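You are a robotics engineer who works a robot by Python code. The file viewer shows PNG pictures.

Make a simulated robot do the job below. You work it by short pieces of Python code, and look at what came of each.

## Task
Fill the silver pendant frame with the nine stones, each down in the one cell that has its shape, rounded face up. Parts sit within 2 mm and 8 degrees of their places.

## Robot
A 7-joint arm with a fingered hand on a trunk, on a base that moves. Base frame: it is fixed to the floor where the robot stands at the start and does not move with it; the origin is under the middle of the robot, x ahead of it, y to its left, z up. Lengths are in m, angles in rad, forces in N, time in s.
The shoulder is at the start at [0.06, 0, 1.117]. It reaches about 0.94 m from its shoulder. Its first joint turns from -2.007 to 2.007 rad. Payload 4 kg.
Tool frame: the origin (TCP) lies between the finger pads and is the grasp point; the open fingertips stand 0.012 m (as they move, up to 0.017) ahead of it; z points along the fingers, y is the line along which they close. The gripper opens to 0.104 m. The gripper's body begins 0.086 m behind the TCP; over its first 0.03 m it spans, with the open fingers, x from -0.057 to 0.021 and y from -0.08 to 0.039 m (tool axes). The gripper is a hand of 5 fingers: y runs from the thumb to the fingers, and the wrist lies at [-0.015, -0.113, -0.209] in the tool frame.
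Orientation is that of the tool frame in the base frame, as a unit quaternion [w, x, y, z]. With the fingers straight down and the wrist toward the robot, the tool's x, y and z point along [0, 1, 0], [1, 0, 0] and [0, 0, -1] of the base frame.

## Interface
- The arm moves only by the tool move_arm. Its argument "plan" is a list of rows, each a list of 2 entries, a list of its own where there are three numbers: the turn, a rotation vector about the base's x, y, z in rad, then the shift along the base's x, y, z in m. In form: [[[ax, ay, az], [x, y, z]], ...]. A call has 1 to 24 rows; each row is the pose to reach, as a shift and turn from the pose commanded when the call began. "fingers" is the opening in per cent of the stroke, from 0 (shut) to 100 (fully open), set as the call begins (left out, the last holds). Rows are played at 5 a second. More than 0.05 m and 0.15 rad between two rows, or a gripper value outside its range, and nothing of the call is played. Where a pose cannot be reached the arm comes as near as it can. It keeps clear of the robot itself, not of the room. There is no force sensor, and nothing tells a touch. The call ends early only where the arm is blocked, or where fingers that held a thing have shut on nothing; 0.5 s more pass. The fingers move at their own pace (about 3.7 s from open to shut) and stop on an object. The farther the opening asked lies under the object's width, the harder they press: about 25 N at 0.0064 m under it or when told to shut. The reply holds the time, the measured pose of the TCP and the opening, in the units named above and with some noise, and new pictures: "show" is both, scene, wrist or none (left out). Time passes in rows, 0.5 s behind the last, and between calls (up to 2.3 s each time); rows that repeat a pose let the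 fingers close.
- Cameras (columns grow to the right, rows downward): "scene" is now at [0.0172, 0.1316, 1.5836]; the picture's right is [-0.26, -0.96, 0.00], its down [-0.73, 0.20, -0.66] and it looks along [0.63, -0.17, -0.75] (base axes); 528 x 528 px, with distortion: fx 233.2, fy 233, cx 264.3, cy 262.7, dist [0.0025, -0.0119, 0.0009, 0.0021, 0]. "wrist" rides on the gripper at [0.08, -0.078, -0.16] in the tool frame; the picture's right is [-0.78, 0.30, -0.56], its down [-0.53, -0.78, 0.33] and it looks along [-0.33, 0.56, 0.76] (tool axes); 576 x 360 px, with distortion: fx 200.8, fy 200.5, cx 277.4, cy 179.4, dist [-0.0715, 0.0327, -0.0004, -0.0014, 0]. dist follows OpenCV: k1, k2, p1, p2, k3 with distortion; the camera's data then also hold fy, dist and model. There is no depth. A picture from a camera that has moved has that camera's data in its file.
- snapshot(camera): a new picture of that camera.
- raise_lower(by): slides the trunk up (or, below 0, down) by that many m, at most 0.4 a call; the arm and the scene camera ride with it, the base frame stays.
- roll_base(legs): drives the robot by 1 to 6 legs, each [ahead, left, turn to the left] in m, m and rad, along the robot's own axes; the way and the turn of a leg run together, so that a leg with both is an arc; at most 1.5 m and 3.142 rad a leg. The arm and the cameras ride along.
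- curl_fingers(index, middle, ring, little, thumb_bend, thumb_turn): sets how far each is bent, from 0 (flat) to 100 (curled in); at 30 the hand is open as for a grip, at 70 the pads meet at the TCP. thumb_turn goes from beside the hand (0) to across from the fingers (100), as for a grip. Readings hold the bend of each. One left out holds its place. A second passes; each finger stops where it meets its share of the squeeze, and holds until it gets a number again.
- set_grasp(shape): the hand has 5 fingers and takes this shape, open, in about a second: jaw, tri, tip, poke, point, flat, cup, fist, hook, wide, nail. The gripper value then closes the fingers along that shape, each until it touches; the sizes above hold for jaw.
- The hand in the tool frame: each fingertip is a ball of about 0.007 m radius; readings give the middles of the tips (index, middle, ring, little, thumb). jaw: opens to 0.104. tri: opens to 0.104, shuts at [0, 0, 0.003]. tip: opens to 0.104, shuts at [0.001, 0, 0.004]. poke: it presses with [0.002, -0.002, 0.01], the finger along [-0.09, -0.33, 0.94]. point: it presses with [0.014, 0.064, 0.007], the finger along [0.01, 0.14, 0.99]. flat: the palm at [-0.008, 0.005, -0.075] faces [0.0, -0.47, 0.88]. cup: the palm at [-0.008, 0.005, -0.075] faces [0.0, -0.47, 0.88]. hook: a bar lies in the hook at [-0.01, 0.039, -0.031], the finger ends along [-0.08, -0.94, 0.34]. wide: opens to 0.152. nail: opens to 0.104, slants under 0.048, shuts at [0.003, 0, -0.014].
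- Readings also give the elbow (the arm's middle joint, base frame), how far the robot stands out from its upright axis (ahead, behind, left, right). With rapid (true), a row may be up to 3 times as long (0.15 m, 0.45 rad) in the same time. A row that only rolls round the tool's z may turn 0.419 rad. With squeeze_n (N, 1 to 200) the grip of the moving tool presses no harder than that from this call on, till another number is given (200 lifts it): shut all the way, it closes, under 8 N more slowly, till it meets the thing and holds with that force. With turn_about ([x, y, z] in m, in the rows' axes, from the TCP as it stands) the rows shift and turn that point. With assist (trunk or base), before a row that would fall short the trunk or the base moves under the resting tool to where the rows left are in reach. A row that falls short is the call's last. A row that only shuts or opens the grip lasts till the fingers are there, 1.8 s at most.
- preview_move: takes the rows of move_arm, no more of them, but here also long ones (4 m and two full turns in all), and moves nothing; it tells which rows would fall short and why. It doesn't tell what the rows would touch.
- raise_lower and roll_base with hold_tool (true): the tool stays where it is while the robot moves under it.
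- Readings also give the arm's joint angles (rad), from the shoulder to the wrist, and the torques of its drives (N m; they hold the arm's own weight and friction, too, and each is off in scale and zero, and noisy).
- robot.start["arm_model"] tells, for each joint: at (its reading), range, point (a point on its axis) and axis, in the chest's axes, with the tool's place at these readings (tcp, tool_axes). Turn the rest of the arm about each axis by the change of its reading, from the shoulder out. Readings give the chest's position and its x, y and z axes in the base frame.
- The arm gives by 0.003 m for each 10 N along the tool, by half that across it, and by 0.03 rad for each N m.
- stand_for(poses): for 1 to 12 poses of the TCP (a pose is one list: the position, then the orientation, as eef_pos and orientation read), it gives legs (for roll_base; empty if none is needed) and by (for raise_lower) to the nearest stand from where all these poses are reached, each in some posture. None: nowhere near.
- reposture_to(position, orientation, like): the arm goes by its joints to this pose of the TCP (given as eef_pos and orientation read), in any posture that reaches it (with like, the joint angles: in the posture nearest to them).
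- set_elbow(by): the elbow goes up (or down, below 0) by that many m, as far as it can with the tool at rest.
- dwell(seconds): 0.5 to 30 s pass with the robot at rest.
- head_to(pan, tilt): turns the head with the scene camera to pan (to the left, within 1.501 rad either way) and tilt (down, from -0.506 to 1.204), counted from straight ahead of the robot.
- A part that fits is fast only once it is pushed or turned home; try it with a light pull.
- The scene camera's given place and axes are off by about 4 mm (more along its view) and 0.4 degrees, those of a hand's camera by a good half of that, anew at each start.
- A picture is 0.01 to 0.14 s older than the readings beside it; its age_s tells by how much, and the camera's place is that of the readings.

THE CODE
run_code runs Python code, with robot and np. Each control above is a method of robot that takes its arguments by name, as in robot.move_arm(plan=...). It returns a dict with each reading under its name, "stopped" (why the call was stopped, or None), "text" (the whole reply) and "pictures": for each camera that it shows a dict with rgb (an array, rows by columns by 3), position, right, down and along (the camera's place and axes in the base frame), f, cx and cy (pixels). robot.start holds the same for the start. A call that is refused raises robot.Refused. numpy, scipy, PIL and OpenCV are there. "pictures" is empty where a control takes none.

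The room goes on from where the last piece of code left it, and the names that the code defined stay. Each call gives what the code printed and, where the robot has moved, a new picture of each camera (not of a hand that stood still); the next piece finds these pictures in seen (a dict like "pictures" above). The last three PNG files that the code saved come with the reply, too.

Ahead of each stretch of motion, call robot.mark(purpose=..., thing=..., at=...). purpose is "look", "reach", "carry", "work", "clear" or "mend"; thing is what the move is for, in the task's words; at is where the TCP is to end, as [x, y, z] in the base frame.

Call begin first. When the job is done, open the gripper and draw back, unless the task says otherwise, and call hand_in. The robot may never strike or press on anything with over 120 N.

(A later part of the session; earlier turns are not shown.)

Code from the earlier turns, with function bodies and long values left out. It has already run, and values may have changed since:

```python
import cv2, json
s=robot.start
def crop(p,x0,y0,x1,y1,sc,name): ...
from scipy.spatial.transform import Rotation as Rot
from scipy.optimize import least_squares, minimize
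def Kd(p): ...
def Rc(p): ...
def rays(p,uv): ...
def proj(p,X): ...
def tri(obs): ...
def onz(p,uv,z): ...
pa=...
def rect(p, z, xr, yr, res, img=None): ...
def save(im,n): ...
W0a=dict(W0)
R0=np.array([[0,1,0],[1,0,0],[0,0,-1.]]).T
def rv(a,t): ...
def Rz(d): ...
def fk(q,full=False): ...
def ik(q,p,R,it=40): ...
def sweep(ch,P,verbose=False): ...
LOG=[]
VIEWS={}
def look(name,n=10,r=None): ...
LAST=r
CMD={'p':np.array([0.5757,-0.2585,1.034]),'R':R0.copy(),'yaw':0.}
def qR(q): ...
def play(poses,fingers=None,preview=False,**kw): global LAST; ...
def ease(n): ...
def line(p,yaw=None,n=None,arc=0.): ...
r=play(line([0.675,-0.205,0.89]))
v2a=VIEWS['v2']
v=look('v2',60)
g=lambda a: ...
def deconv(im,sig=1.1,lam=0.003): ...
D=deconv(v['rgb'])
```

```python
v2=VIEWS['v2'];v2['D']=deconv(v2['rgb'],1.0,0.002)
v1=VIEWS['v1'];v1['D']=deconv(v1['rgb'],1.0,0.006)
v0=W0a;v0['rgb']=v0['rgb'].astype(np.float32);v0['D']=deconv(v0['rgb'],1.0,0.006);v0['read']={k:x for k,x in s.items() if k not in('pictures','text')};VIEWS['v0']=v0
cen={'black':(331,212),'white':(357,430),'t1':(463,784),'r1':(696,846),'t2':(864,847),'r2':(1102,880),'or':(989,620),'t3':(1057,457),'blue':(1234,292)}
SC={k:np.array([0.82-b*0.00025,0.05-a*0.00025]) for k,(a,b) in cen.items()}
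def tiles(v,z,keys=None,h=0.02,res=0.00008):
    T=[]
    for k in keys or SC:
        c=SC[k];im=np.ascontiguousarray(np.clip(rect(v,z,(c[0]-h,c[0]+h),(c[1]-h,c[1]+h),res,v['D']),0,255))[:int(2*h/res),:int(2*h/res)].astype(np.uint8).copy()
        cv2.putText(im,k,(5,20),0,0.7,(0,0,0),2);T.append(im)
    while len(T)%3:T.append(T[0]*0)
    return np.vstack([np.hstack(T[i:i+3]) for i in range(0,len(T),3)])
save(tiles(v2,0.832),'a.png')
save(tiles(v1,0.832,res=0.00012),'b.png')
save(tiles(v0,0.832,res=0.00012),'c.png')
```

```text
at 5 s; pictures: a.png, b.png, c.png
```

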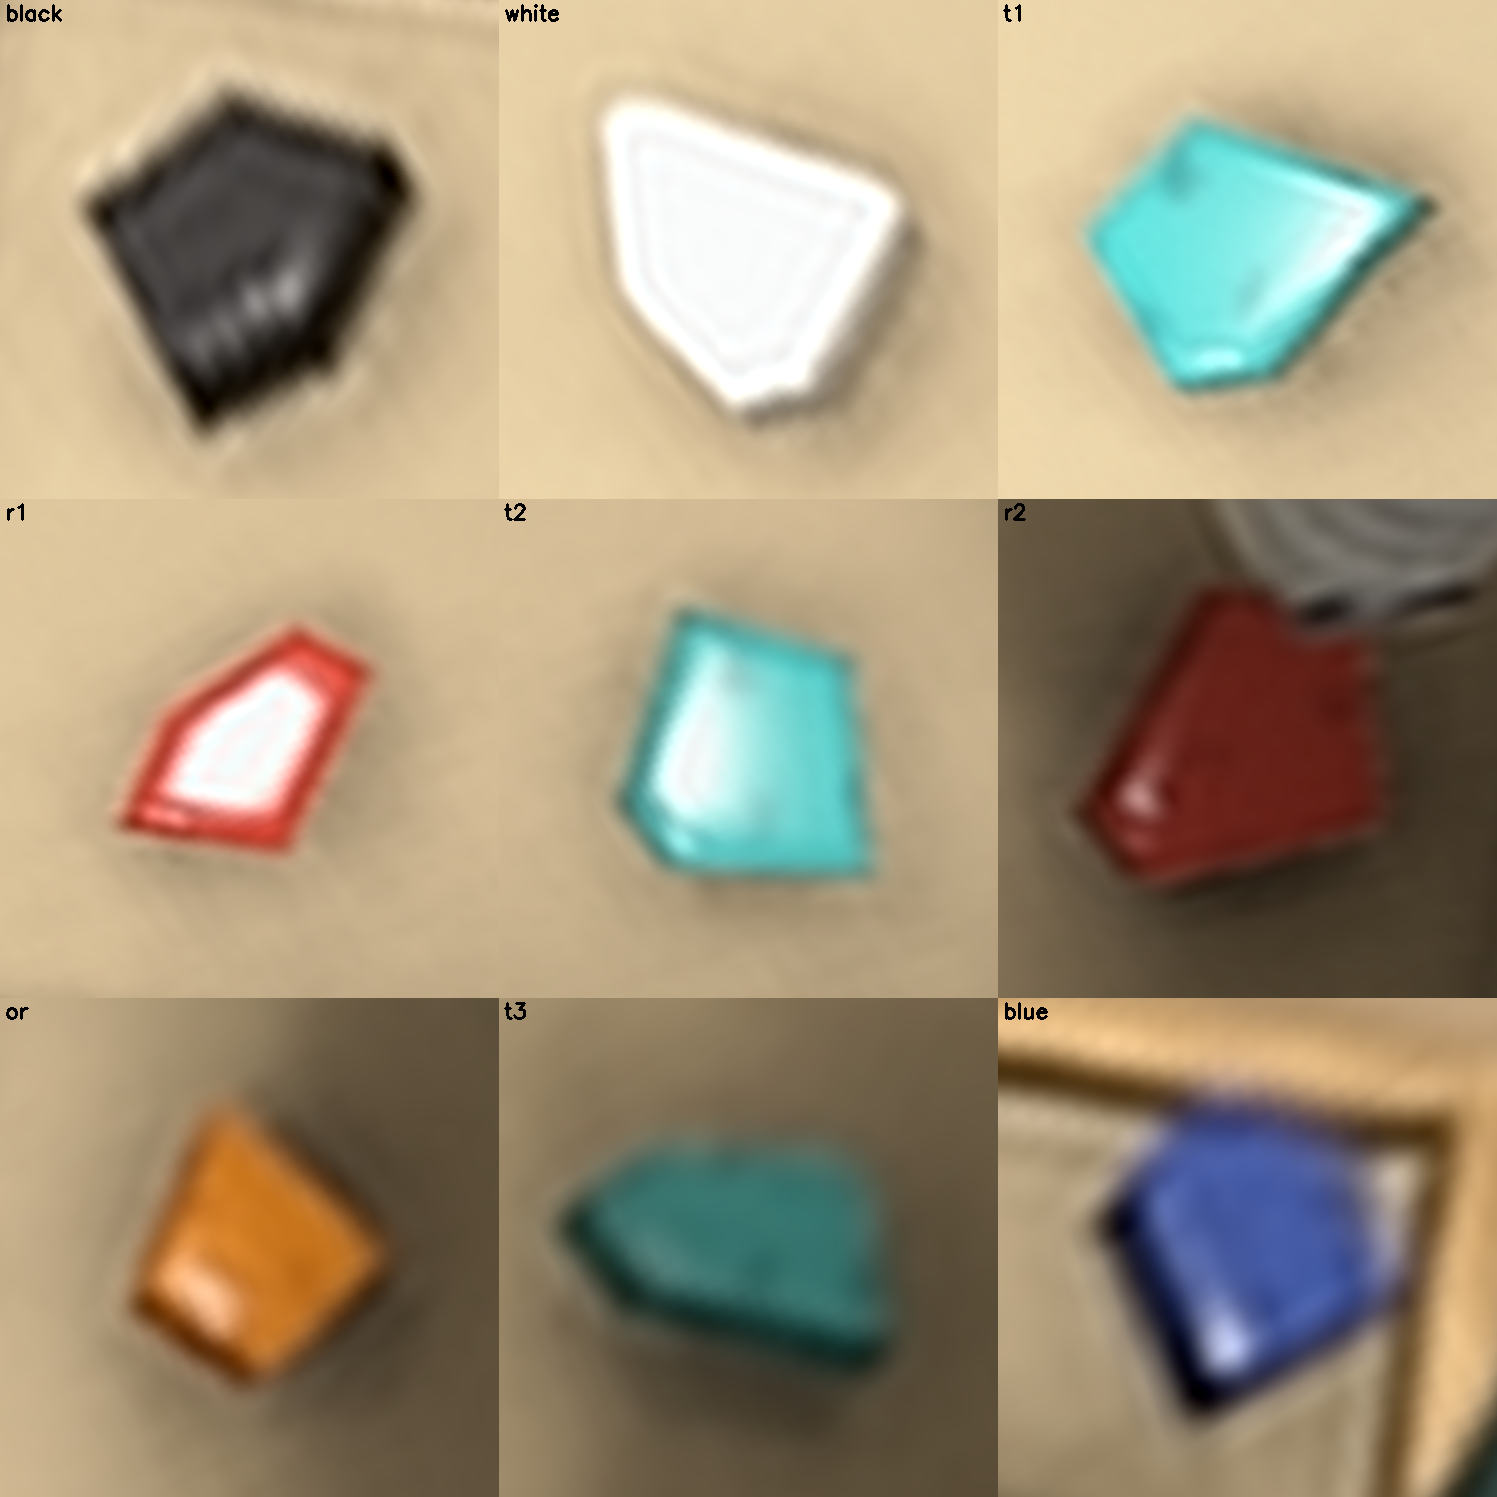

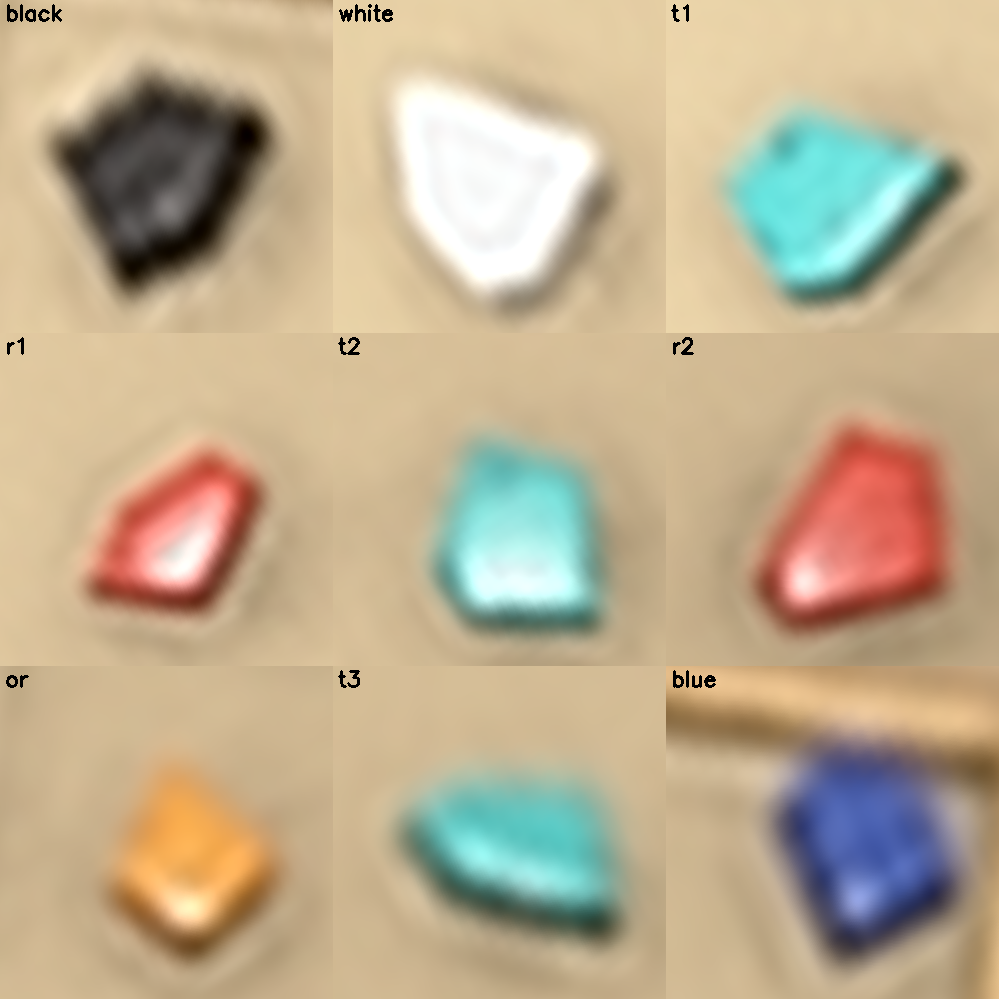

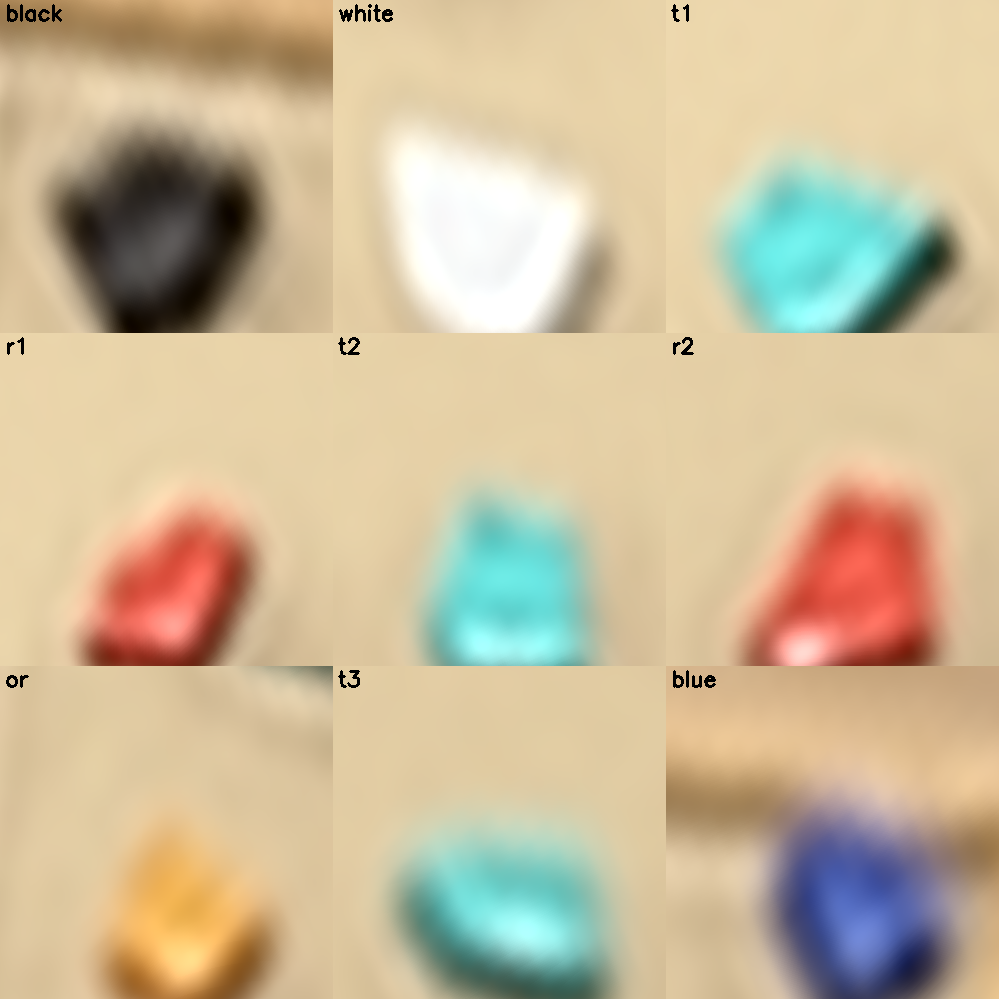

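```python
for n in('v0','v1','v2'):
    rd=VIEWS[n]['read'];t,R=fk(rd['joint angles']);print(n,t+rd['chest position'],rd['eef_pos'],np.degrees(Rot.from_matrix(R@R0.T).as_rotvec()), qR(rd['orientation']).T@(VIEWS[n]['position']-rd['eef_pos']))
from scipy.ndimage import map_coordinates, gaussian_filter
from scipy.spatial import ConvexHull
PVpx=dict(A=(425,243),B=(833,300),C=(908,593),D=(783,870),E=(518,1015),F=(305,805),G=(268,493),a=(612,278),b=(850,392),c=(868,672),d=(680,928),e=(405,900),f=(292,672),g=(345,380),p=(573,443),q=(497,473),r=(675,522),s=(707,668),t=(683,695),u=(645,843),v=(502,838),w=(470,655),x=(447,633))
PV={k:np.array([0.775-b*1e-4,-0.075-a*1e-4]) for k,(a,b) in PVpx.items()}
WALLS=['AB','BC','CD','DE','EF','FG','GA','ap','pq','qg','pr','rb','rs','sc','qx','xf','wt','tu','uv','vw','ve','ud']
CELLS={'UL':['AB','ap','pq','qg','GA'],'UR':['AB','BC','rb','pr','ap'],'ML':['qg','qx','xf','FG','GA'],'MC':['pr','rs','wt','qx','pq'],'MR':['BC','CD','sc','rs','rb'],'LL':['xf','vw','ve','EF','FG'],'LC':['wt','tu','uv','vw'],'LR':['sc','CD','DE','ud','tu'],'BT':['uv','ud','DE','EF','ve']}
# direct pixel fit of each wall: blurred bar on two backgrounds
from scipy.special import erf
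def fitwall(v,P,Q,z,m=0.0032,hw=0.0042,ch=2):
    d=Q-P;L=np.linalg.norm(d);d=d/L;n=np.array([-d[1],d[0]])
    uv=proj(v,[np.r_[P,z],np.r_[Q,z]]);lo=np.floor(uv.min(0)-8).astype(int);hi=np.ceil(uv.max(0)+8).astype(int)
    U,V=np.meshgrid(np.arange(lo[0],hi[0]),np.arange(lo[1],hi[1]));px=np.c_[U.ravel(),V.ravel()]
    X=onz(v,px,z)[:,:2]-P;a=X@d;b=X@n;k=(a>m)&(a<L-m)&(abs(b)<hw)
    I=v['rgb'][px[k,1],px[k,0],ch];a=(a[k]/L-0.5);b=b[k]*1e3
    def f(x):
        t=(b-x[0]-x[1]*a)/x[2];return np.r_[x[3]*np.exp(-t*t/2)+x[4]+x[5]*erf(t/1.414)-I,x[1]*2]
    o=least_squares(f,[0,0,1.3,80,110,0]);x=o.x
    e=uv[1]-uv[0];e/=np.linalg.norm(e);M=(P+Q)/2;j=proj(v,[np.r_[M+n*1e-3,z]])[0]-proj(v,[np.r_[M,z]])[0];ppm=abs(j[0]*e[1]-j[1]*e[0])
    tn=(M-v['position'][:2])@n/(v['position'][2]-z)
    return P+n*(x[0]-x[1]/2)*1e-3,Q+n*(x[0]+x[1]/2)*1e-3,x,ppm,tn,o.fun.std()
WL={}
for w in WALLS:
    P,Q,x,ppm,tn,sd=fitwall(v2,PV[w[0]],PV[w[1]],0.832);WL[w]=(P,Q)
    print(w,x.round(2),'sig px %.2f area %.0f tan %.2f sd %.1f'%(x[2]*ppm,x[2]*x[3]*2.507,tn,sd))
def isect(l1,l2):
    P,Q=l1;R,S=l2;t=np.linalg.solve(np.c_[Q-P,R-S],R-P)[0];return P+t*(Q-P)
def cellpoly(c,W=None):
    W=W or WL;ws=CELLS[c];return np.array([isect(W[ws[i-1]],W[ws[i]]) for i in range(len(ws))])
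def centroid(P):
    x,y=P.T;x1,y1=np.roll(x,-1),np.roll(y,-1);c=x*y1-x1*y;A=c.sum()/2
    return np.array([((x+x1)*c).sum(),((y+y1)*c).sum()])/(6*A)
def normals(P):
    d=np.roll(P,-1,0)-P;n=np.c_[d[:,1],-d[:,0]];n/=np.linalg.norm(n,axis=1)[:,None]
    return n*np.sign(((P-P.mean(0))*n).sum(1))[:,None]
def inset(P,d):
    n=normals(P);c=(n*P).sum(1)-d
    return np.array([np.linalg.solve(np.array([n[i-1],n[i]]),[c[i-1],c[i]]) for i in range(len(P))])
man={'black':[(232,88),(395,148),(418,195),(330,368),(203,438),(80,205)],'white':[(607,98),(640,95),(900,192),(918,235),(815,405),(750,422),(622,290)],'t1':[(1195,115),(1438,203),(1275,375),(1178,393),(1085,235)],'r1':[(298,623),(376,670),(290,853),(117,828),(167,715)],'t2':[(680,603),(853,655),(876,878),(670,873),(615,803)],'r2':[(1205,585),(1370,630),(1388,822),(1145,890),(1072,812)],'or':[(220,1098),(390,1258),(250,1388),(130,1305)],'t3':[(655,1140),(862,1145),(893,1345),(878,1378),(625,1312),(555,1225)],'blue':[(1205,1085),(1345,1130),(1412,1295),(1195,1422),(1095,1220)]}
ang=np.radians(np.arange(0,360,3));DIR=np.c_[np.cos(ang),np.sin(ang)]
for i,k in enumerate(SC):
    m=np.array(man[k],float)-[499*(i%3),499*(i//3)]
    S=np.c_[SC[k][0]+0.02-m[:,1]*8e-5,SC[k][1]+0.02-m[:,0]*8e-5];hs=(S@DIR.T).max(0)
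    par=(SC[k]-v2['position'][:2])/0.22;hs=hs-np.abs(DIR@par)*0.0022
    out=[]
    for c in CELLS:
      for mir in(1,-1):
        P=inset(cellpoly(c),0.0012);P=(P-centroid(P))*[1,mir];h=(P@DIR.T).max(0);Am=np.c_[DIR];Pj=np.eye(120)-Am@np.linalg.pinv(Am)
        es=[np.sqrt(np.mean((Pj@(hs-np.roll(h,j)))**2)) for j in range(120)];j=int(np.argmin(es));out.append((round(es[j]*1e3,2),c,mir,j*3))
    print(k,[tuple(map(lambda t:t if isinstance(t,str) else float(t),o)) for o in sorted(out)[:4]])
```

```text
v0 [ 0.4035 -0.2588  1.0357] [0.4054, -0.2588, 1.0339] [-0.024  -0.1215 -0.0228] [ 0.08   -0.079  -0.1595]
v1 [ 0.5739 -0.2579  1.0343] [0.5758, -0.258, 1.034] [ 0.0481  0.0465 -0.0098] [ 0.0784 -0.0778 -0.1602]
v2 [ 0.6737 -0.2054  0.8931] [0.6739, -0.2049, 0.8928] [-0.0316 -0.0593  0.0468] [ 0.0789 -0.0764 -0.1591]
AB [-0.27 -0.31  1.84 86.37 90.92  1.34] sig px 1.19 area 398 tan 0.68 sd 10.7
BC [-0.57  0.29  1.63 96.6  86.   -7.24] sig px 1.25 area 395 tan 0.31 sd 8.1
CD [ -0.27   0.7    1.48 100.13  97.03  -9.1 ] sig px 1.25 area 371 tan -0.06 sd 10.9
DE [ -0.14  -0.44   1.2   88.14 111.91  -7.56] sig px 1.05 area 265 tan -0.30 sd 13.5
EF [ -0.22  -0.23   1.18  99.47 111.4   -6.14] sig px 1.16 area 294 tan -0.25 sd 12.4
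FG [ -0.     0.21   1.3  104.37 103.56  -6.11] sig px 1.25 area 340 tan 0.04 sd 11.0
GA [-0.18  0.02  1.55 97.03 91.73 -4.78] sig px 1.23 area 378 tan 0.40 sd 12.8
ap [ 0.22 -0.74  1.35 76.46 95.77 -3.46] sig px 1.11 area 258 tan -0.11 sd 3.5
pq [ 0.24  0.05  1.54 62.33 94.16 -9.58] sig px 1.12 area 241 tan -0.55 sd 0.1
qg [-0.05  0.12  1.47 76.42 98.24 -2.73] sig px 1.12 area 282 tan -0.50 sd 4.4
pr [-0.46 -0.5   1.44 77.01 96.64  4.8 ] sig px 1.08 area 279 tan 0.49 sd 2.1
rb [-0.04  0.09  1.41 63.69 98.62  4.12] sig px 1.05 area 225 tan 0.41 sd 6.2
rs [-0.1   0.97  1.38 79.12 97.69  0.88] sig px 1.17 area 273 tan 0.19 sd 2.8
sc [ -0.06  -0.78   1.48  78.77 100.38   3.03] sig px 1.11 area 292 tan 0.50 sd 6.6
qx [-0.14 -0.95  1.3  80.39 99.31 -5.02] sig px 1.12 area 262 tan -0.18 sd 3.4
xf [  0.05  -0.45   1.41  80.87 100.6   -5.24] sig px 1.11 area 285 tan -0.51 sd 2.9
wt [ 0.03  0.12  1.41 80.91 99.58  3.19] sig px 1.11 area 286 tan 0.49 sd 6.6
tu [-0.35  0.28  1.24 75.55 99.   -2.24] sig px 1.10 area 235 tan -0.05 sd 2.9
uv [  0.13  -0.04   1.31  82.59 100.92  -1.56] sig px 1.11 area 272 tan -0.42 sd 2.1
vw [ -0.16  -0.31   1.25  88.52 100.85   2.62] sig px 1.17 area 278 tan -0.07 sd 4.7
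ve [ -0.44  -0.01   1.21  69.48 105.51  -3.64] sig px 1.05 area 211 tan -0.36 sd 5.5
ud [ -0.52  -0.25   1.24  80.15 104.79   1.51] sig px 1.14 area 249 tan 0.22 sd 2.3
black [(0.25, 'ML', 1.0, 147.0), (0.96, 'MR', 1.0, 312.0), (1.0, 'ML', -1.0, 306.0), (1.15, 'LL', 1.0, 111.0)]
white [(0.5, 'MC', 1.0, 171.0), (0.84, 'MR', 1.0, 63.0), (0.98, 'MR', -1.0, 24.0), (1.02, 'UR', -1.0, 330.0)]
t1 [(0.18, 'MR', 1.0, 303.0), (0.94, 'ML', 1.0, 138.0), (1.02, 'MC', 1.0, 51.0), (1.06, 'MR', -1.0, 267.0)]
r1 [(0.15, 'BT', 1.0, 36.0), (1.04, 'BT', -1.0, 36.0), (1.34, 'LC', 1.0, 69.0), (1.54, 'LC', -1.0, 159.0)]
t2 [(0.2, 'UL', 1.0, 285.0), (0.6, 'UL', -1.0, 327.0), (1.03, 'LL', -1.0, 198.0), (1.13, 'MR', 1.0, 243.0)]
r2 [(0.22, 'UR', 1.0, 204.0), (0.7, 'UR', -1.0, 54.0), (1.08, 'MR', 1.0, 153.0), (1.17, 'MR', -1.0, 102.0)]
or [(0.21, 'LC', 1.0, 327.0), (0.73, 'LC', -1.0, 54.0), (1.25, 'BT', 1.0, 297.0), (1.47, 'BT', -1.0, 90.0)]
t3 [(0.39, 'LR', 1.0, 282.0), (1.21, 'ML', -1.0, 237.0), (1.4, 'LR', -1.0, 30.0), (1.49, 'UL', -1.0, 168.0)]
blue [(0.47, 'LL', 1.0, 198.0), (0.81, 'LL', -1.0, 219.0), (1.0, 'UL', -1.0, 108.0), (1.04, 'ML', 1.0, 234.0)]
at 5 s; pictures: none, as the robot has not moved
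```

```python
MATCH={'black':('ML',147),'white':('MC',171),'t1':('MR',-57),'r1':('BT',36),'t2':('UL',-75),'r2':('UR',-156),'or':('LC',-33),'t3':('LR',-78),'blue':('LL',-162)}
def R2(d):
    a=np.radians(d);return np.array([[np.cos(a),-np.sin(a)],[np.sin(a),np.cos(a)]])
_G={}
def bmask(P,lo,shape,sig=1.0):
    h,w=shape
    if shape not in _G:
        ky=2*np.pi*np.fft.fftfreq(h)[:,None]*np.ones((1,w//2+1));kx=2*np.pi*np.fft.rfftfreq(w)[None]*np.ones((h,1));k2=kx*kx+ky*ky;k2s=k2.copy();k2s[0,0]=1;_G[shape]=(kx,ky,k2,k2s)
    kx,ky,k2,k2s=_G[shape];P=P-lo;Q=np.roll(P,-1,0);A=(P[:,0]*Q[:,1]-P[:,1]*Q[:,0]).sum()/2
    F=np.zeros(kx.shape,complex)
    for a,b in zip(P,Q):
        e=b-a;m=(a+b)/2
        F+=(kx*e[1]-ky*e[0])*np.sinc((kx*e[0]+ky*e[1])/(2*np.pi))*(np.exp(-1j*kx[:1]*m[0])*np.exp(-1j*ky[:,:1]*m[1]))
    F=1j*F/k2s;F[0,0]=A
    return np.fft.irfft2(F*np.sign(A)*np.exp(-k2*sig*sig/2),s=shape)
SH=dict(d=1.2,h1=4.5,h2=2.5,k=0.7)
def stone3d(k,sh=None):
    sh=sh or SH;C=cellpoly(MATCH[k][0]);c=centroid(C);P=inset(C,sh['d']*1e-3)-c;c2=centroid(P);n=len(P)
    return np.r_[np.c_[P,np.zeros(n)],np.c_[P,np.full(n,sh['h1']*1e-3)],np.c_[c2+(P-c2)*sh['k'],np.full(n,(sh['h1']+sh['h2'])*1e-3)]]
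def place3(V,x,y,th,z): return V@Rz(th).T+[x,y,z]
def sil(v,X):
    uv=proj(v,X);return uv[ConvexHull(uv).vertices]
def nullvec(k,col):
    if k in('black','white'):return np.array([1,0,-1.])
    if k[0]=='t' or k[0]=='r':
        u=np.cross(col,[1,1,1.]);u/=np.linalg.norm(u);return u*np.sign(u@[215,190,150])
    m=np.array([215,190,150.]);c=col/np.linalg.norm(col);u=m-(m@c)*c;return u/np.linalg.norm(u)
def patch(v,k,X,excl=None,mode=None):
    S=sil(v,X);lo=np.floor(S.min(0)-9).astype(int);hi=np.ceil(S.max(0)+9).astype(int);shape=(int(hi[1]-lo[1]),int(hi[0]-lo[0]))
    U,V=np.meshgrid(np.arange(lo[0],hi[0]),np.arange(lo[1],hi[1]));ok=(U>1)&(U<574)&(V>1)&(V<358)
    I=v['rgb'][np.clip(V,0,359),np.clip(U,0,575)]
    if excl is not None: ok&=~excl[np.clip(V,0,359),np.clip(U,0,575)]
    n=normals(S);dd=(np.dstack([U,V])@n.T-(n*S).sum(1)).max(2)
    ins=I[(dd<-1.8)&ok];sat=(ins.max(1)-ins.min(1))/ins.max(1);col=ins[sat>=np.median(sat)].mean(0)
    u=nullvec(mode or k,col);J=I@u;m=ok&(dd>-3)&(dd<5)
    c=S.mean(0);a=np.arctan2(V-c[1],U-c[0])[m];d=np.clip(dd[m],0,9)
    B=[np.ones_like(a)]+[f(j*a) for j in(1,2,3) for f in(np.cos,np.sin)]+[d,d*np.cos(a),d*np.sin(a)]
    return dict(v=v,k=k,lo=lo,shape=shape,J=J,m=m,B=np.array(B).T,I=I,u=u)
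def pres(pt,X,sig=1.05,full=False):
    M=bmask(sil(pt['v'],X),pt['lo'],pt['shape'],sig)[pt['m']]
    A=np.c_[pt['B']*(1-M)[:,None],pt['B'][:,:1]*M[:,None]];y=pt['J'][pt['m']]
    co=np.linalg.lstsq(A,y,rcond=None)[0]
    if 'sc' not in pt: pt['sc']=abs(np.percentile(y,80)-np.percentile(y,10))
    return (A@co-y)/pt['sc']
def fitstone(v,k,x0,z,excl=None,sh=None,mode=None):
    V=stone3d(k,sh);x=np.array(x0,float)
    for it in range(2):
        pt=patch(v,k,place3(V,*x,z),excl,mode)
        o=least_squares(lambda d:pres(pt,place3(V,*(x+d*[1e-3,1e-3,3]),z)),np.zeros(3),diff_step=None,loss='soft_l1',f_scale=0.05,xtol=1e-3,ftol=1e-4);x=x+o.x*[1e-3,1e-3,3]
    return x,o.fun.std(),pt
ZV={'v0':0.821,'v1':0.829,'v2':0.829}
FS={}
for n in ZV:
    for k in SC:
        x,sd,pt=fitstone(VIEWS[n],k,[*SC[k],MATCH[k][1]],ZV[n]);FS[n,k]=(x,pt);print(n,k,x,round(sd,3))
T=[cv2.resize(np.pad(FS['v2',k][1]['J']/FS['v2',k][1]['sc']*150+50,[(0,70-FS['v2',k][1]['shape'][0]),(0,70-FS['v2',k][1]['shape'][1])]),None,fx=5,fy=5,interpolation=cv2.INTER_NEAREST) for k in SC]
save(np.vstack([np.hstack(T[i:i+3]) for i in(0,3,6)]),'a.png')
```

```text
v0 black [  0.7681  -0.0279 163.1654] 0.072
v0 white [  0.7127  -0.0338 171.2298] 0.038
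v0 t1 [  0.6191  -0.0617 -57.3452] 0.031
v0 r1 [ 0.6025 -0.1229 40.8804] 0.035
v0 t2 [  0.6019  -0.1672 -77.7931] 0.033
v0 r2 [   0.5941   -0.2286 -155.369 ] 0.031
v0 or [  0.6596  -0.1995 -32.8643] 0.048
v0 t3 [  0.7041  -0.2167 -81.8161] 0.033
v0 blue [   0.7464   -0.2636 -157.1844] 0.044
v1 black [  0.7663  -0.0314 147.1847] 0.046
v1 white [  0.7111  -0.0374 170.1271] 0.04
v1 t1 [  0.6201  -0.0653 -55.6331] 0.033
v1 r1 [ 0.6042 -0.1253 38.7828] 0.033
v1 t2 [  0.6035  -0.1684 -76.2264] 0.032
v1 r2 [   0.596    -0.2286 -156.8202] 0.037
v1 or [  0.6625  -0.2    -32.2173] 0.107
v1 t3 [  0.7042  -0.217  -78.6136] 0.033
v1 blue [   0.7457   -0.2625 -166.8108] 0.056
v2 black [  0.7676  -0.0322 148.3015] 0.05
v2 white [  0.7132  -0.038  170.1693] 0.065
v2 t1 [  0.6241  -0.0652 -55.8619] 0.047
v2 r1 [ 0.6085 -0.1238 37.7867] 0.044
v2 t2 [  0.6076  -0.1662 -76.233 ] 0.036
v2 r2 [   0.6004   -0.2254 -155.4619] 0.096
v2 or [  0.6637  -0.1971 -31.7304] 0.101
v2 t3 [  0.7059  -0.2141 -79.6602] 0.052
v2 blue [   0.7471   -0.2581 -164.3275] 0.088
at 5 s; pictures: a.png
```

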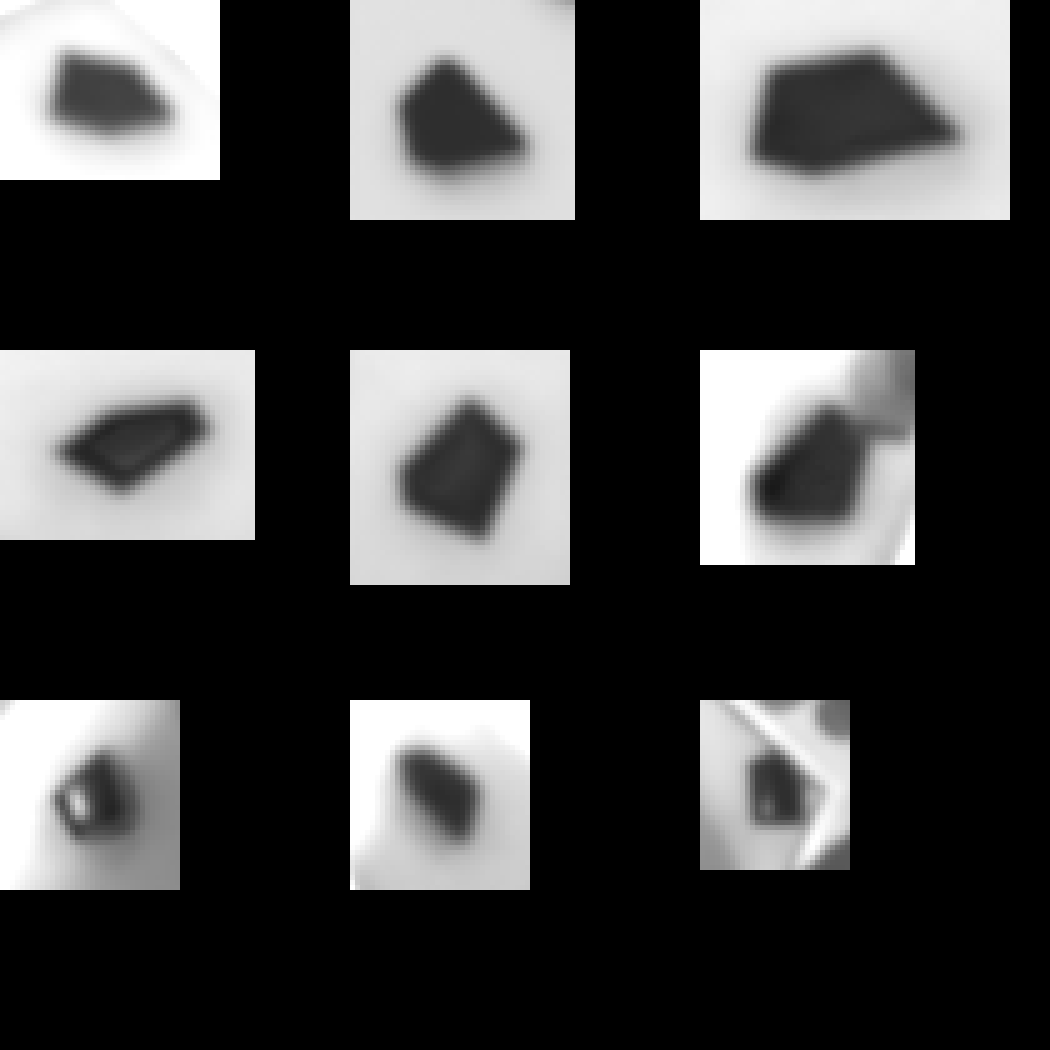

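```python
def toolpose(rd):
    t,R=fk(rd['joint angles']);return np.array(rd['eef_pos']),qR(rd['orientation']),t,R
for n in ZV:
    rd=VIEWS[n]['read'];print(n,(qR(rd['orientation']).T@Rc(VIEWS[n])).T.ravel(),(fk(rd['joint angles'])[1].T@Rc(VIEWS[n])).T.ravel())
MR=Rot.from_matrix([qR(VIEWS[n]['read']['orientation']).T@Rc(VIEWS[n]) for n in ZV]).mean().as_matrix()
Mt=np.array([0.0797,-0.078,-0.1599])
def camfrom(v,p,R,he=np.zeros(6)):
    c=dict(v);Rm=R@Rot.from_rotvec(he[3:6]).as_matrix()@MR;c['position']=p+R@(Mt+he[:3]);c['right'],c['down'],c['along']=Rm.T;return c
OB={(n,k):proj(VIEWS[n],[np.r_[FS[n,k][0][:2],ZV[n]+0.003]])[0] for n in ZV for k in SC}
TP={}
for n in ZV:
    v=VIEWS[n];rd=v['read'];R=Rot.from_matrix([qR(rd['orientation']),Rc(v)@MR.T,fk(rd['joint angles'])[1]]).mean().as_matrix()
    TP[n]=((np.array(rd['eef_pos'])+v['position']-R@Mt)/2,R)
ks=list(SC)
uS={k:(np.array(pa[k][0])+.5)/10-.5+[235,225] for k in ks}
def res(x):
    he=x[:6];z=x[6];XY=x[7:25].reshape(9,2);r=[he[:3]/0.0014,he[3:]/np.radians(0.2)]
    X=np.c_[XY,np.full(9,z+0.003)]
    for i,n in enumerate(ZV):
        d=x[25+6*i:31+6*i];r+=[d[:3]/0.0005,d[3:]/np.radians(0.06)]
        c=camfrom(VIEWS[n],TP[n][0]+d[:3],Rot.from_rotvec(d[3:]).as_matrix()@TP[n][1],he)
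        r.append(((proj(c,X)-np.array([OB[n,k] for k in ks]))/0.2).ravel())
    return np.concatenate(r)
o=least_squares(res,np.r_[np.zeros(6),0.825,np.array([SC[k] for k in ks]).ravel(),np.zeros(18)],x_scale=1e-3)
cov=np.linalg.inv(o.jac.T@o.jac)
print(o.cost,o.x[:3]*1e3,np.degrees(o.x[3:6]),o.x[6],np.sqrt(cov[6,6]));print(o.x[7:25].reshape(9,2));print(o.x[25:].reshape(3,6)*1e3);print(o.fun[6:].reshape(3,-1).round(1))
```

```text
v0 [-0.7754  0.2964 -0.5575 -0.5354 -0.7767  0.3317 -0.3347  0.5558  0.761 ] [-0.7763  0.2987 -0.555  -0.5351 -0.7777  0.33   -0.3331  0.5532  0.7636]
v1 [-0.7756  0.2983 -0.5563 -0.5367 -0.7755  0.3325 -0.3322  0.5564  0.7616] [-0.7751  0.2995 -0.5563 -0.5371 -0.7761  0.3305 -0.3328  0.555   0.7624]
v2 [-0.7756  0.2961 -0.5575 -0.5359 -0.7756  0.3336 -0.3336  0.5575  0.7602] [-0.7761  0.2976 -0.5559 -0.5351 -0.7773  0.3309 -0.3336  0.5543  0.7625]
11.466263824742711 [0.0012 0.001  0.0047] [-0.0564 -0.0919  0.1303] 0.8165836420331878 0.0017226557386240344
[[ 0.7768 -0.0271]
 [ 0.7195 -0.0331]
 [ 0.6252 -0.0617]
 [ 0.6085 -0.1236]
 [ 0.6075 -0.1684]
 [ 0.5997 -0.2309]
 [ 0.6672 -0.2013]
 [ 0.7116 -0.2192]
 [ 0.7549 -0.2662]]
[[ 0.2324 -0.198   0.126  -0.3691 -0.3177  0.3034]
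 [-0.3012  0.03    0.0422  0.3738  0.1641 -0.3471]
 [ 0.0688  0.168  -0.1682 -0.1504  0.0652 -0.1617]]
[[ 0.5 -0.4  0.3 -0.4 -0.3  0.3 -0.1 -0.3 -1.1  0.7  0.6  0.3  0.4 -0.2 -0.1  0.2  0.2  0.2  0.6 -1.1  0.4  0.5 -0.5 -0.5]
 [-0.6  0.1  0.1  0.4  0.2 -0.3  0.3 -0.6  0.2 -0.2  0.  -0.5 -0.1 -0.4  0.1  0.1  0.7 -0.2 -1.7  2.6  0.1  0.4  0.1 -0.7]
 [ 0.1  0.3 -0.3 -0.1  0.1 -0.2 -0.2  0.5  0.3 -0.1 -0.2  0.1 -0.   0.3 -0.  -0.1 -0.6  0.1  0.8 -1.1 -0.4 -0.4  0.3  0.7]]
at 5 s; pictures: none, as the robot has not moved
```

```python
HE=o.x[:6].copy();ZM=o.x[6];ox=o.x.copy()
AV={}
for i,n in enumerate(ZV):
    d=ox[25+6*i:31+6*i];AV[n]=camfrom(VIEWS[n],TP[n][0]+d[:3],Rot.from_rotvec(d[3:]).as_matrix()@TP[n][1],HE)
ZR=ZM+0.003
PV={k:onz(AV['v2'],proj(v2,[np.r_[0.775-b*1e-4,-0.075-a*1e-4,0.832]]),ZR)[0,:2] for k,(a,b) in PVpx.items()}
for w in WALLS:
    P,Q,*_=fitwall(AV['v2'],PV[w[0]],PV[w[1]],ZR,m=0.0028,hw=0.0035);WL[w]=(P,Q)
ST={k:np.r_[ox[7:25].reshape(9,2)[i],FS['v2',k][0][2]] for i,k in enumerate(ks)}
use=[(n,k) for n in ZV for k in ks if k not in('or','blue') and (n,k) not in[('v2','r2'),('v0','black')]]
PT={}
for n,k in use:
    x,sd,pt=fitstone(AV[n],k,ST[k],ZM);PT[n,k]=(x,pt)
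def shapefit(PT,names,sh0,sig=1.05,iters=4):
    sh=dict(sh0);sh['sig']=sig;xs={u:PT[u][0].copy() for u in PT}
    for it in range(iters):
        H=np.zeros((len(names),)*2);gv=np.zeros(len(names));st={};tot=0;N=0
        for u,(x_,pt) in PT.items():
            x=xs[u];f=lambda x,sh:pres(pt,place3(stone3d(u[1],sh),*x,ZM),sh['sig']);r0=f(x,sh)
            Jx=np.array([(f(x+e,sh)-r0) for e in np.diag([1e-4,1e-4,0.5])]).T
            Js=np.array([(f(x,{**sh,m:sh[m]+0.02})-r0)/0.02 for m in names]).T
            Pi=np.linalg.pinv(Jx);Jr=Js-Jx@(Pi@Js);H+=Jr.T@Jr;gv+=Jr.T@r0;st[u]=(Pi,Js,r0);tot+=r0@r0;N+=len(r0)
        ds=-np.linalg.solve(H+1e-3*np.eye(len(names)),gv)
        for m,d in zip(names,ds):sh[m]+=d
        for u,(Pi,Js,r0) in st.items():xs[u]+=-Pi@(r0+Js@ds)*[1e-4,1e-4,0.5]
    print({m:round(float(x),2) for m,x in sh.items()},np.sqrt(tot/N),np.sqrt(np.diag(np.linalg.inv(H+1e-3*np.eye(len(names))))*tot/N)*3)
    return sh,xs
for kk in(0.6,0.75,0.85):
    sh,xs=shapefit(PT,['d','h1','h2','sig'],dict(d=1.2,h1=4.5,h2=2.5,k=kk))
```

```text
{'d': 1.32, 'h1': 4.37, 'h2': 2.5, 'k': 0.6, 'sig': 1.67} 0.026684660035662 [0.0298 0.1472 2.5315 0.0183]
{'d': 1.24, 'h1': 3.57, 'h2': 3.75, 'k': 0.75, 'sig': 1.65} 0.0260846003638956 [0.0307 0.173  0.1335 0.0179]
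{'d': 1.22, 'h1': 3.3, 'h2': 2.99, 'k': 0.85, 'sig': 1.65} 0.025879350964997033 [0.0305 0.1886 0.1762 0.0178]
at 5 s; pictures: none, as the robot has not moved
```

```python
SH=dict(d=1.22,h1=3.4,h2=3.1,k=0.82)
D=v2['D']
a=cv2.resize(D[250:310,225:295],None,fx=11,fy=11,interpolation=cv2.INTER_LANCZOS4);b=cv2.resize(D[140:200,265:335],None,fx=11,fy=11,interpolation=cv2.INTER_LANCZOS4)
save(255*(np.clip(np.hstack([a,b]),0,255)/255)**0.7,'a.png')
for k,(c,th) in MATCH.items():
    C=cellpoly(c);P=inset(C,0.00122);n=normals(P);L=np.linalg.norm(np.roll(P,-1,0)-P,axis=1)
    print(k,c,centroid(C),ST[k],[(w,int(np.degrees(np.arctan2(nn[1],nn[0]))),round(float(l*1e3),1)) for w,nn,l in zip(CELLS[c],n,L)])
def drawtop(v,z,xr,yr,res,polys,img=None):
    im=np.clip(rect(v,z,xr,yr,res,v.get('D') if img is None else img),0,255).astype(np.uint8).copy()
    for P,col in polys:
        P=np.array(P)
        if P.shape[1]==3:P=onz(v,proj(v,P),z)
        pts=np.c_[(yr[1]-P[:,1])/res,(xr[1]-P[:,0])/res];cv2.polylines(im,[(pts*16).astype(np.int32)],True,col,1,cv2.LINE_AA,4)
    return im
save(drawtop(AV['v2'],ZR,(0.67,0.775),(-0.175,-0.09),0.0001,[(inset(cellpoly(c),0.00122),(255,0,0)) for c in CELLS]),'b.png')
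def spolys(k,x,z,col=(0,255,0)):
    X=place3(stone3d(k),*x,z);n=len(X)//3;return [(X[:n],col),(X[n:2*n],(255,0,255)),(X[2*n:],(255,255,0))]
save(np.hstack([drawtop(AV[n],ZM,(0.73,0.785),(-0.3,-0.24),0.0001,spolys('blue',ST['blue'],ZM)) for n in('v1','v2')]),'c.png')
```

```text
black ML [ 0.7285 -0.1115] [  0.7768  -0.0271 148.3015] [('qg', -30, 17.3), ('qx', -110, 16.9), ('xf', -167, 14.2), ('FG', 97, 16.8), ('GA', 57, 13.2)]
white MC [ 0.723  -0.1333] [  0.7195  -0.0331 170.1693] [('pr', -39, 12.3), ('rs', -74, 16.8), ('wt', 169, 27.3), ('qx', 69, 18.0), ('pq', 20, 6.7)]
t1 MR [ 0.7257 -0.1562] [  0.6252  -0.0617 -55.8619] [('BC', -75, 19.5), ('CD', -113, 8.8), ('sc', 175, 14.7), ('rs', 105, 13.6), ('rb', 36, 21.2)]
r1 BT [ 0.6882 -0.1295] [ 0.6085 -0.1236 37.7867] [('uv', -2, 13.7), ('ud', -67, 7.7), ('DE', -152, 17.0), ('EF', 134, 15.0), ('ve', 28, 10.3)]
t2 UL [ 0.7475 -0.1239] [  0.6075  -0.1684 -76.233 ] [('AB', -8, 18.4), ('ap', -105, 17.2), ('pq', -159, 6.7), ('qg', 149, 17.6), ('GA', 57, 14.9)]
r2 UR [ 0.7437 -0.1464] [   0.5997   -0.2309 -155.4619] [('AB', -8, 20.3), ('BC', -75, 8.1), ('rb', -143, 22.0), ('pr', 140, 12.0), ('ap', 74, 17.2)]
or LC [ 0.705  -0.1327] [  0.6672  -0.2013 -31.7304] [('wt', -10, 19.0), ('tu', -103, 14.2), ('uv', 177, 12.9), ('vw', 98, 16.9)]
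t3 LR [ 0.7022 -0.1503] [  0.7116  -0.2192 -79.6602] [('sc', -4, 16.3), ('CD', -113, 20.1), ('DE', -152, 11.0), ('ud', 112, 7.4), ('tu', 76, 18.5)]
blue LL [ 0.7047 -0.1144] [   0.7549   -0.2662 -164.3275] [('xf', 12, 17.2), ('vw', -81, 20.1), ('ve', -151, 10.7), ('EF', 134, 12.6), ('FG', 97, 12.4)]
at 5 s; pictures: a.png, b.png, c.png
```

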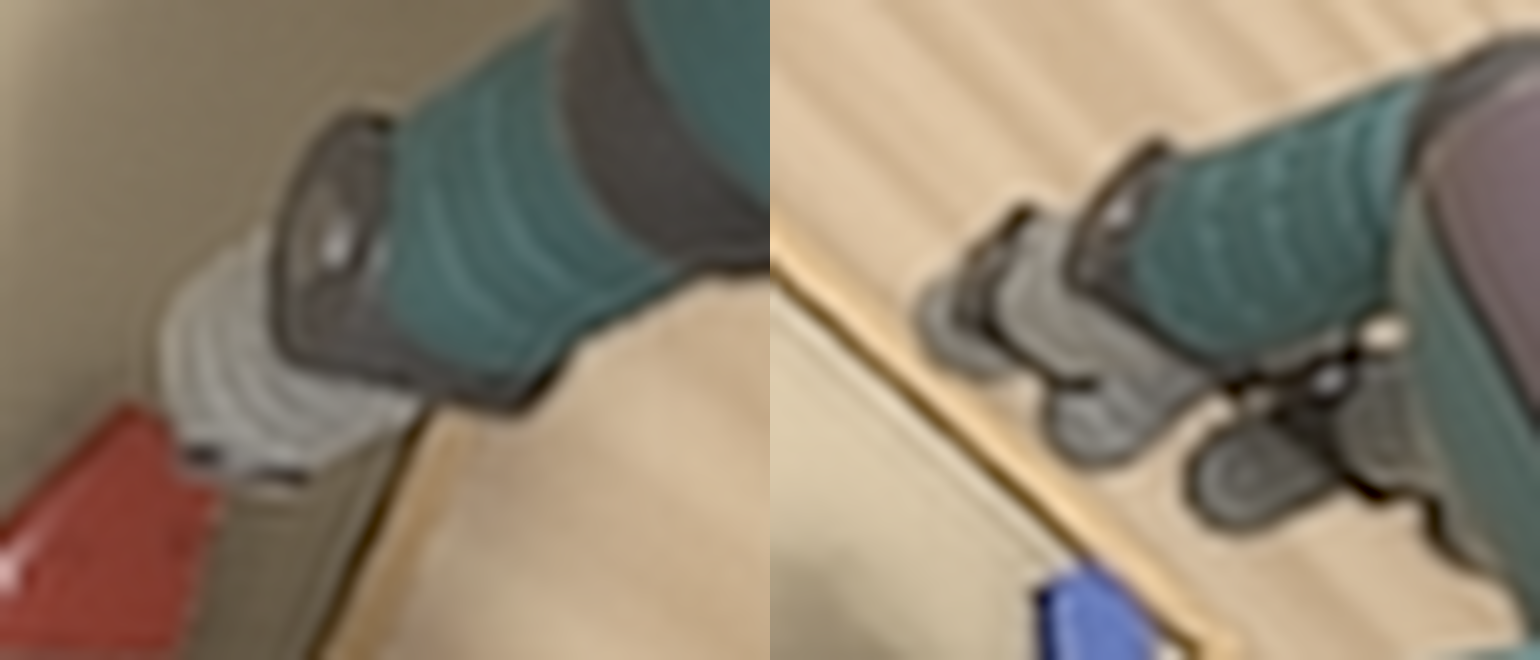

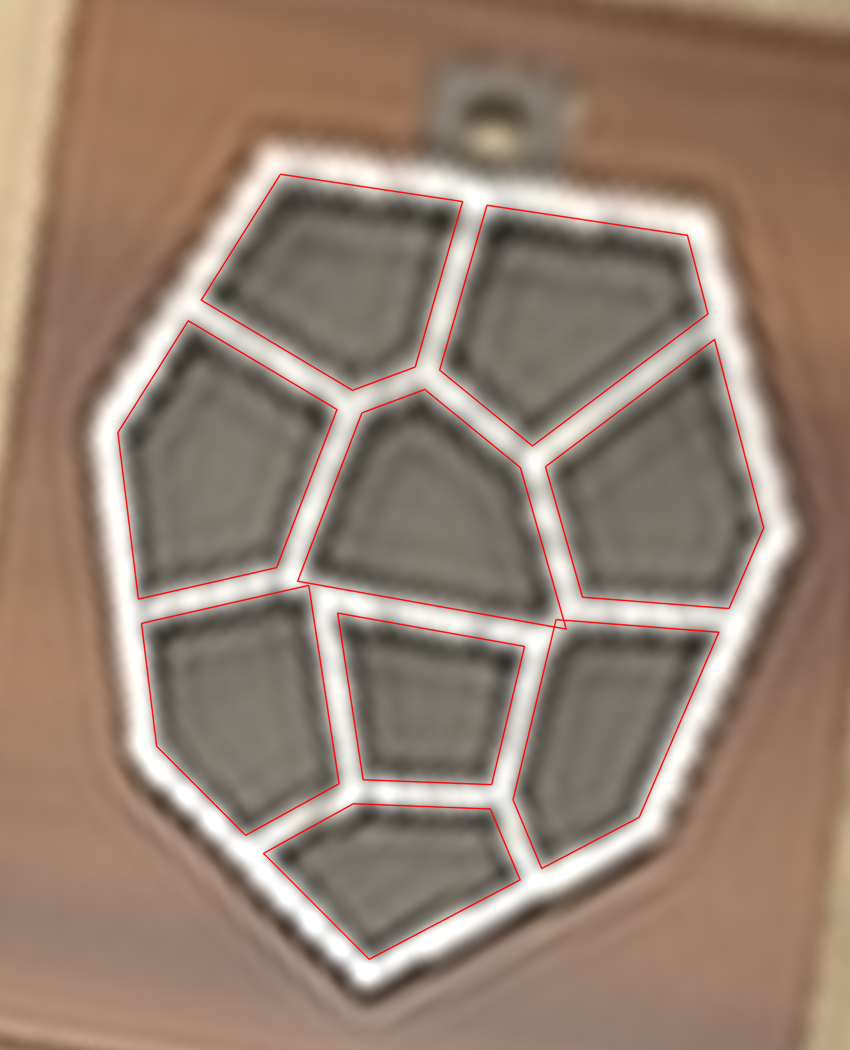

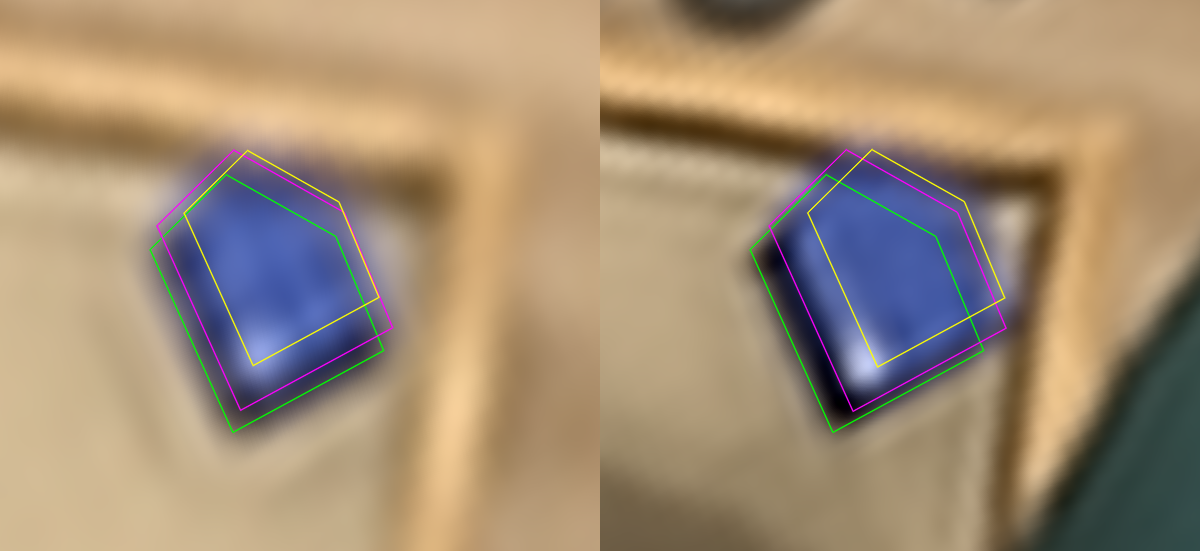

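```python
robot.mark(purpose='reach',thing='long turquoise stone',at=[0.7116,-0.2205,0.832])
r=robot.set_grasp(shape='tip');print(r['text']);LOG.append((CMD['p'].copy(),CMD['R'].copy(),r))
r=play(line([0.712,-0.2215,0.846],-8,n=12),fingers=28);CMD['yaw']=-8.
print(r['fingertips'],r['bend'])
v=look('v3',20);v['D']=deconv(v['rgb'],1.0,0.004)
save(cv2.resize(v['D'][130:290,170:350],None,fx=7,fy=7,interpolation=cv2.INTER_LANCZOS4),'a.png')
```

```text
time: 5.7
eef_pos: [0.6737, -0.2048, 0.8928]
orientation: [-0.001, 0.707, 0.707, -0.001]
width: 0.1034
shape: tip
bend: [31.0, 92.0, 93.0, 93.0, 30.0, 97.0]
fingertips: [[0.0015, 0.0581, 0.0029], [-0.0087, -0.004, -0.0456], [-0.0242, -0.0075, -0.0528], [-0.0365, -0.009, -0.0565], [0.0007, -0.0585, 0.0029]]
joint angles: [0.962, 0.693, 0.456, 1.937, 1.183, 0.11, -1.833]
joint torques: [0.0, -15.92, 2.45, -4.79, 0.09, 0.23, -0.01]
elbow: [0.3579, -0.1821, 1.3861]
trunk travel left (down, up): [-0.697, 0.293]
robot x, y, heading: [0.1697, -0.0017, 0.003]
stands out: [0.57, 0.276, 0.276, 0.276]
chest position: [0.1716, -0.0001, 1.1158]
chest axes: [[1.0, 0.0011, -0.0012], [-0.0011, 1.0, 0.0004], [0.0012, -0.0004, 1.0]]
head pan, tilt: [-0.269, 0.852]
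t 9.1 stopped None cmd [ 0.712  -0.2215  0.846 ] err mm [-0.9  0.2  0.8] deg [0.27 0.39 0.13] w 0.0309 q [1.056, 0.941, 0.663, 1.812, 1.218, -0.168, -1.892] chest z 1.1159
[[0.0013, 0.0209, 0.0038], [-0.0084, -0.0035, -0.0469], [-0.0252, -0.0065, -0.0548], [-0.0372, -0.0079, -0.0608], [0.0002, -0.0222, 0.0032]] [59.0, 93.0, 95.0, 96.0, 58.0, 100.0]
at 9 s; pictures: scene, wrist, a.png
```

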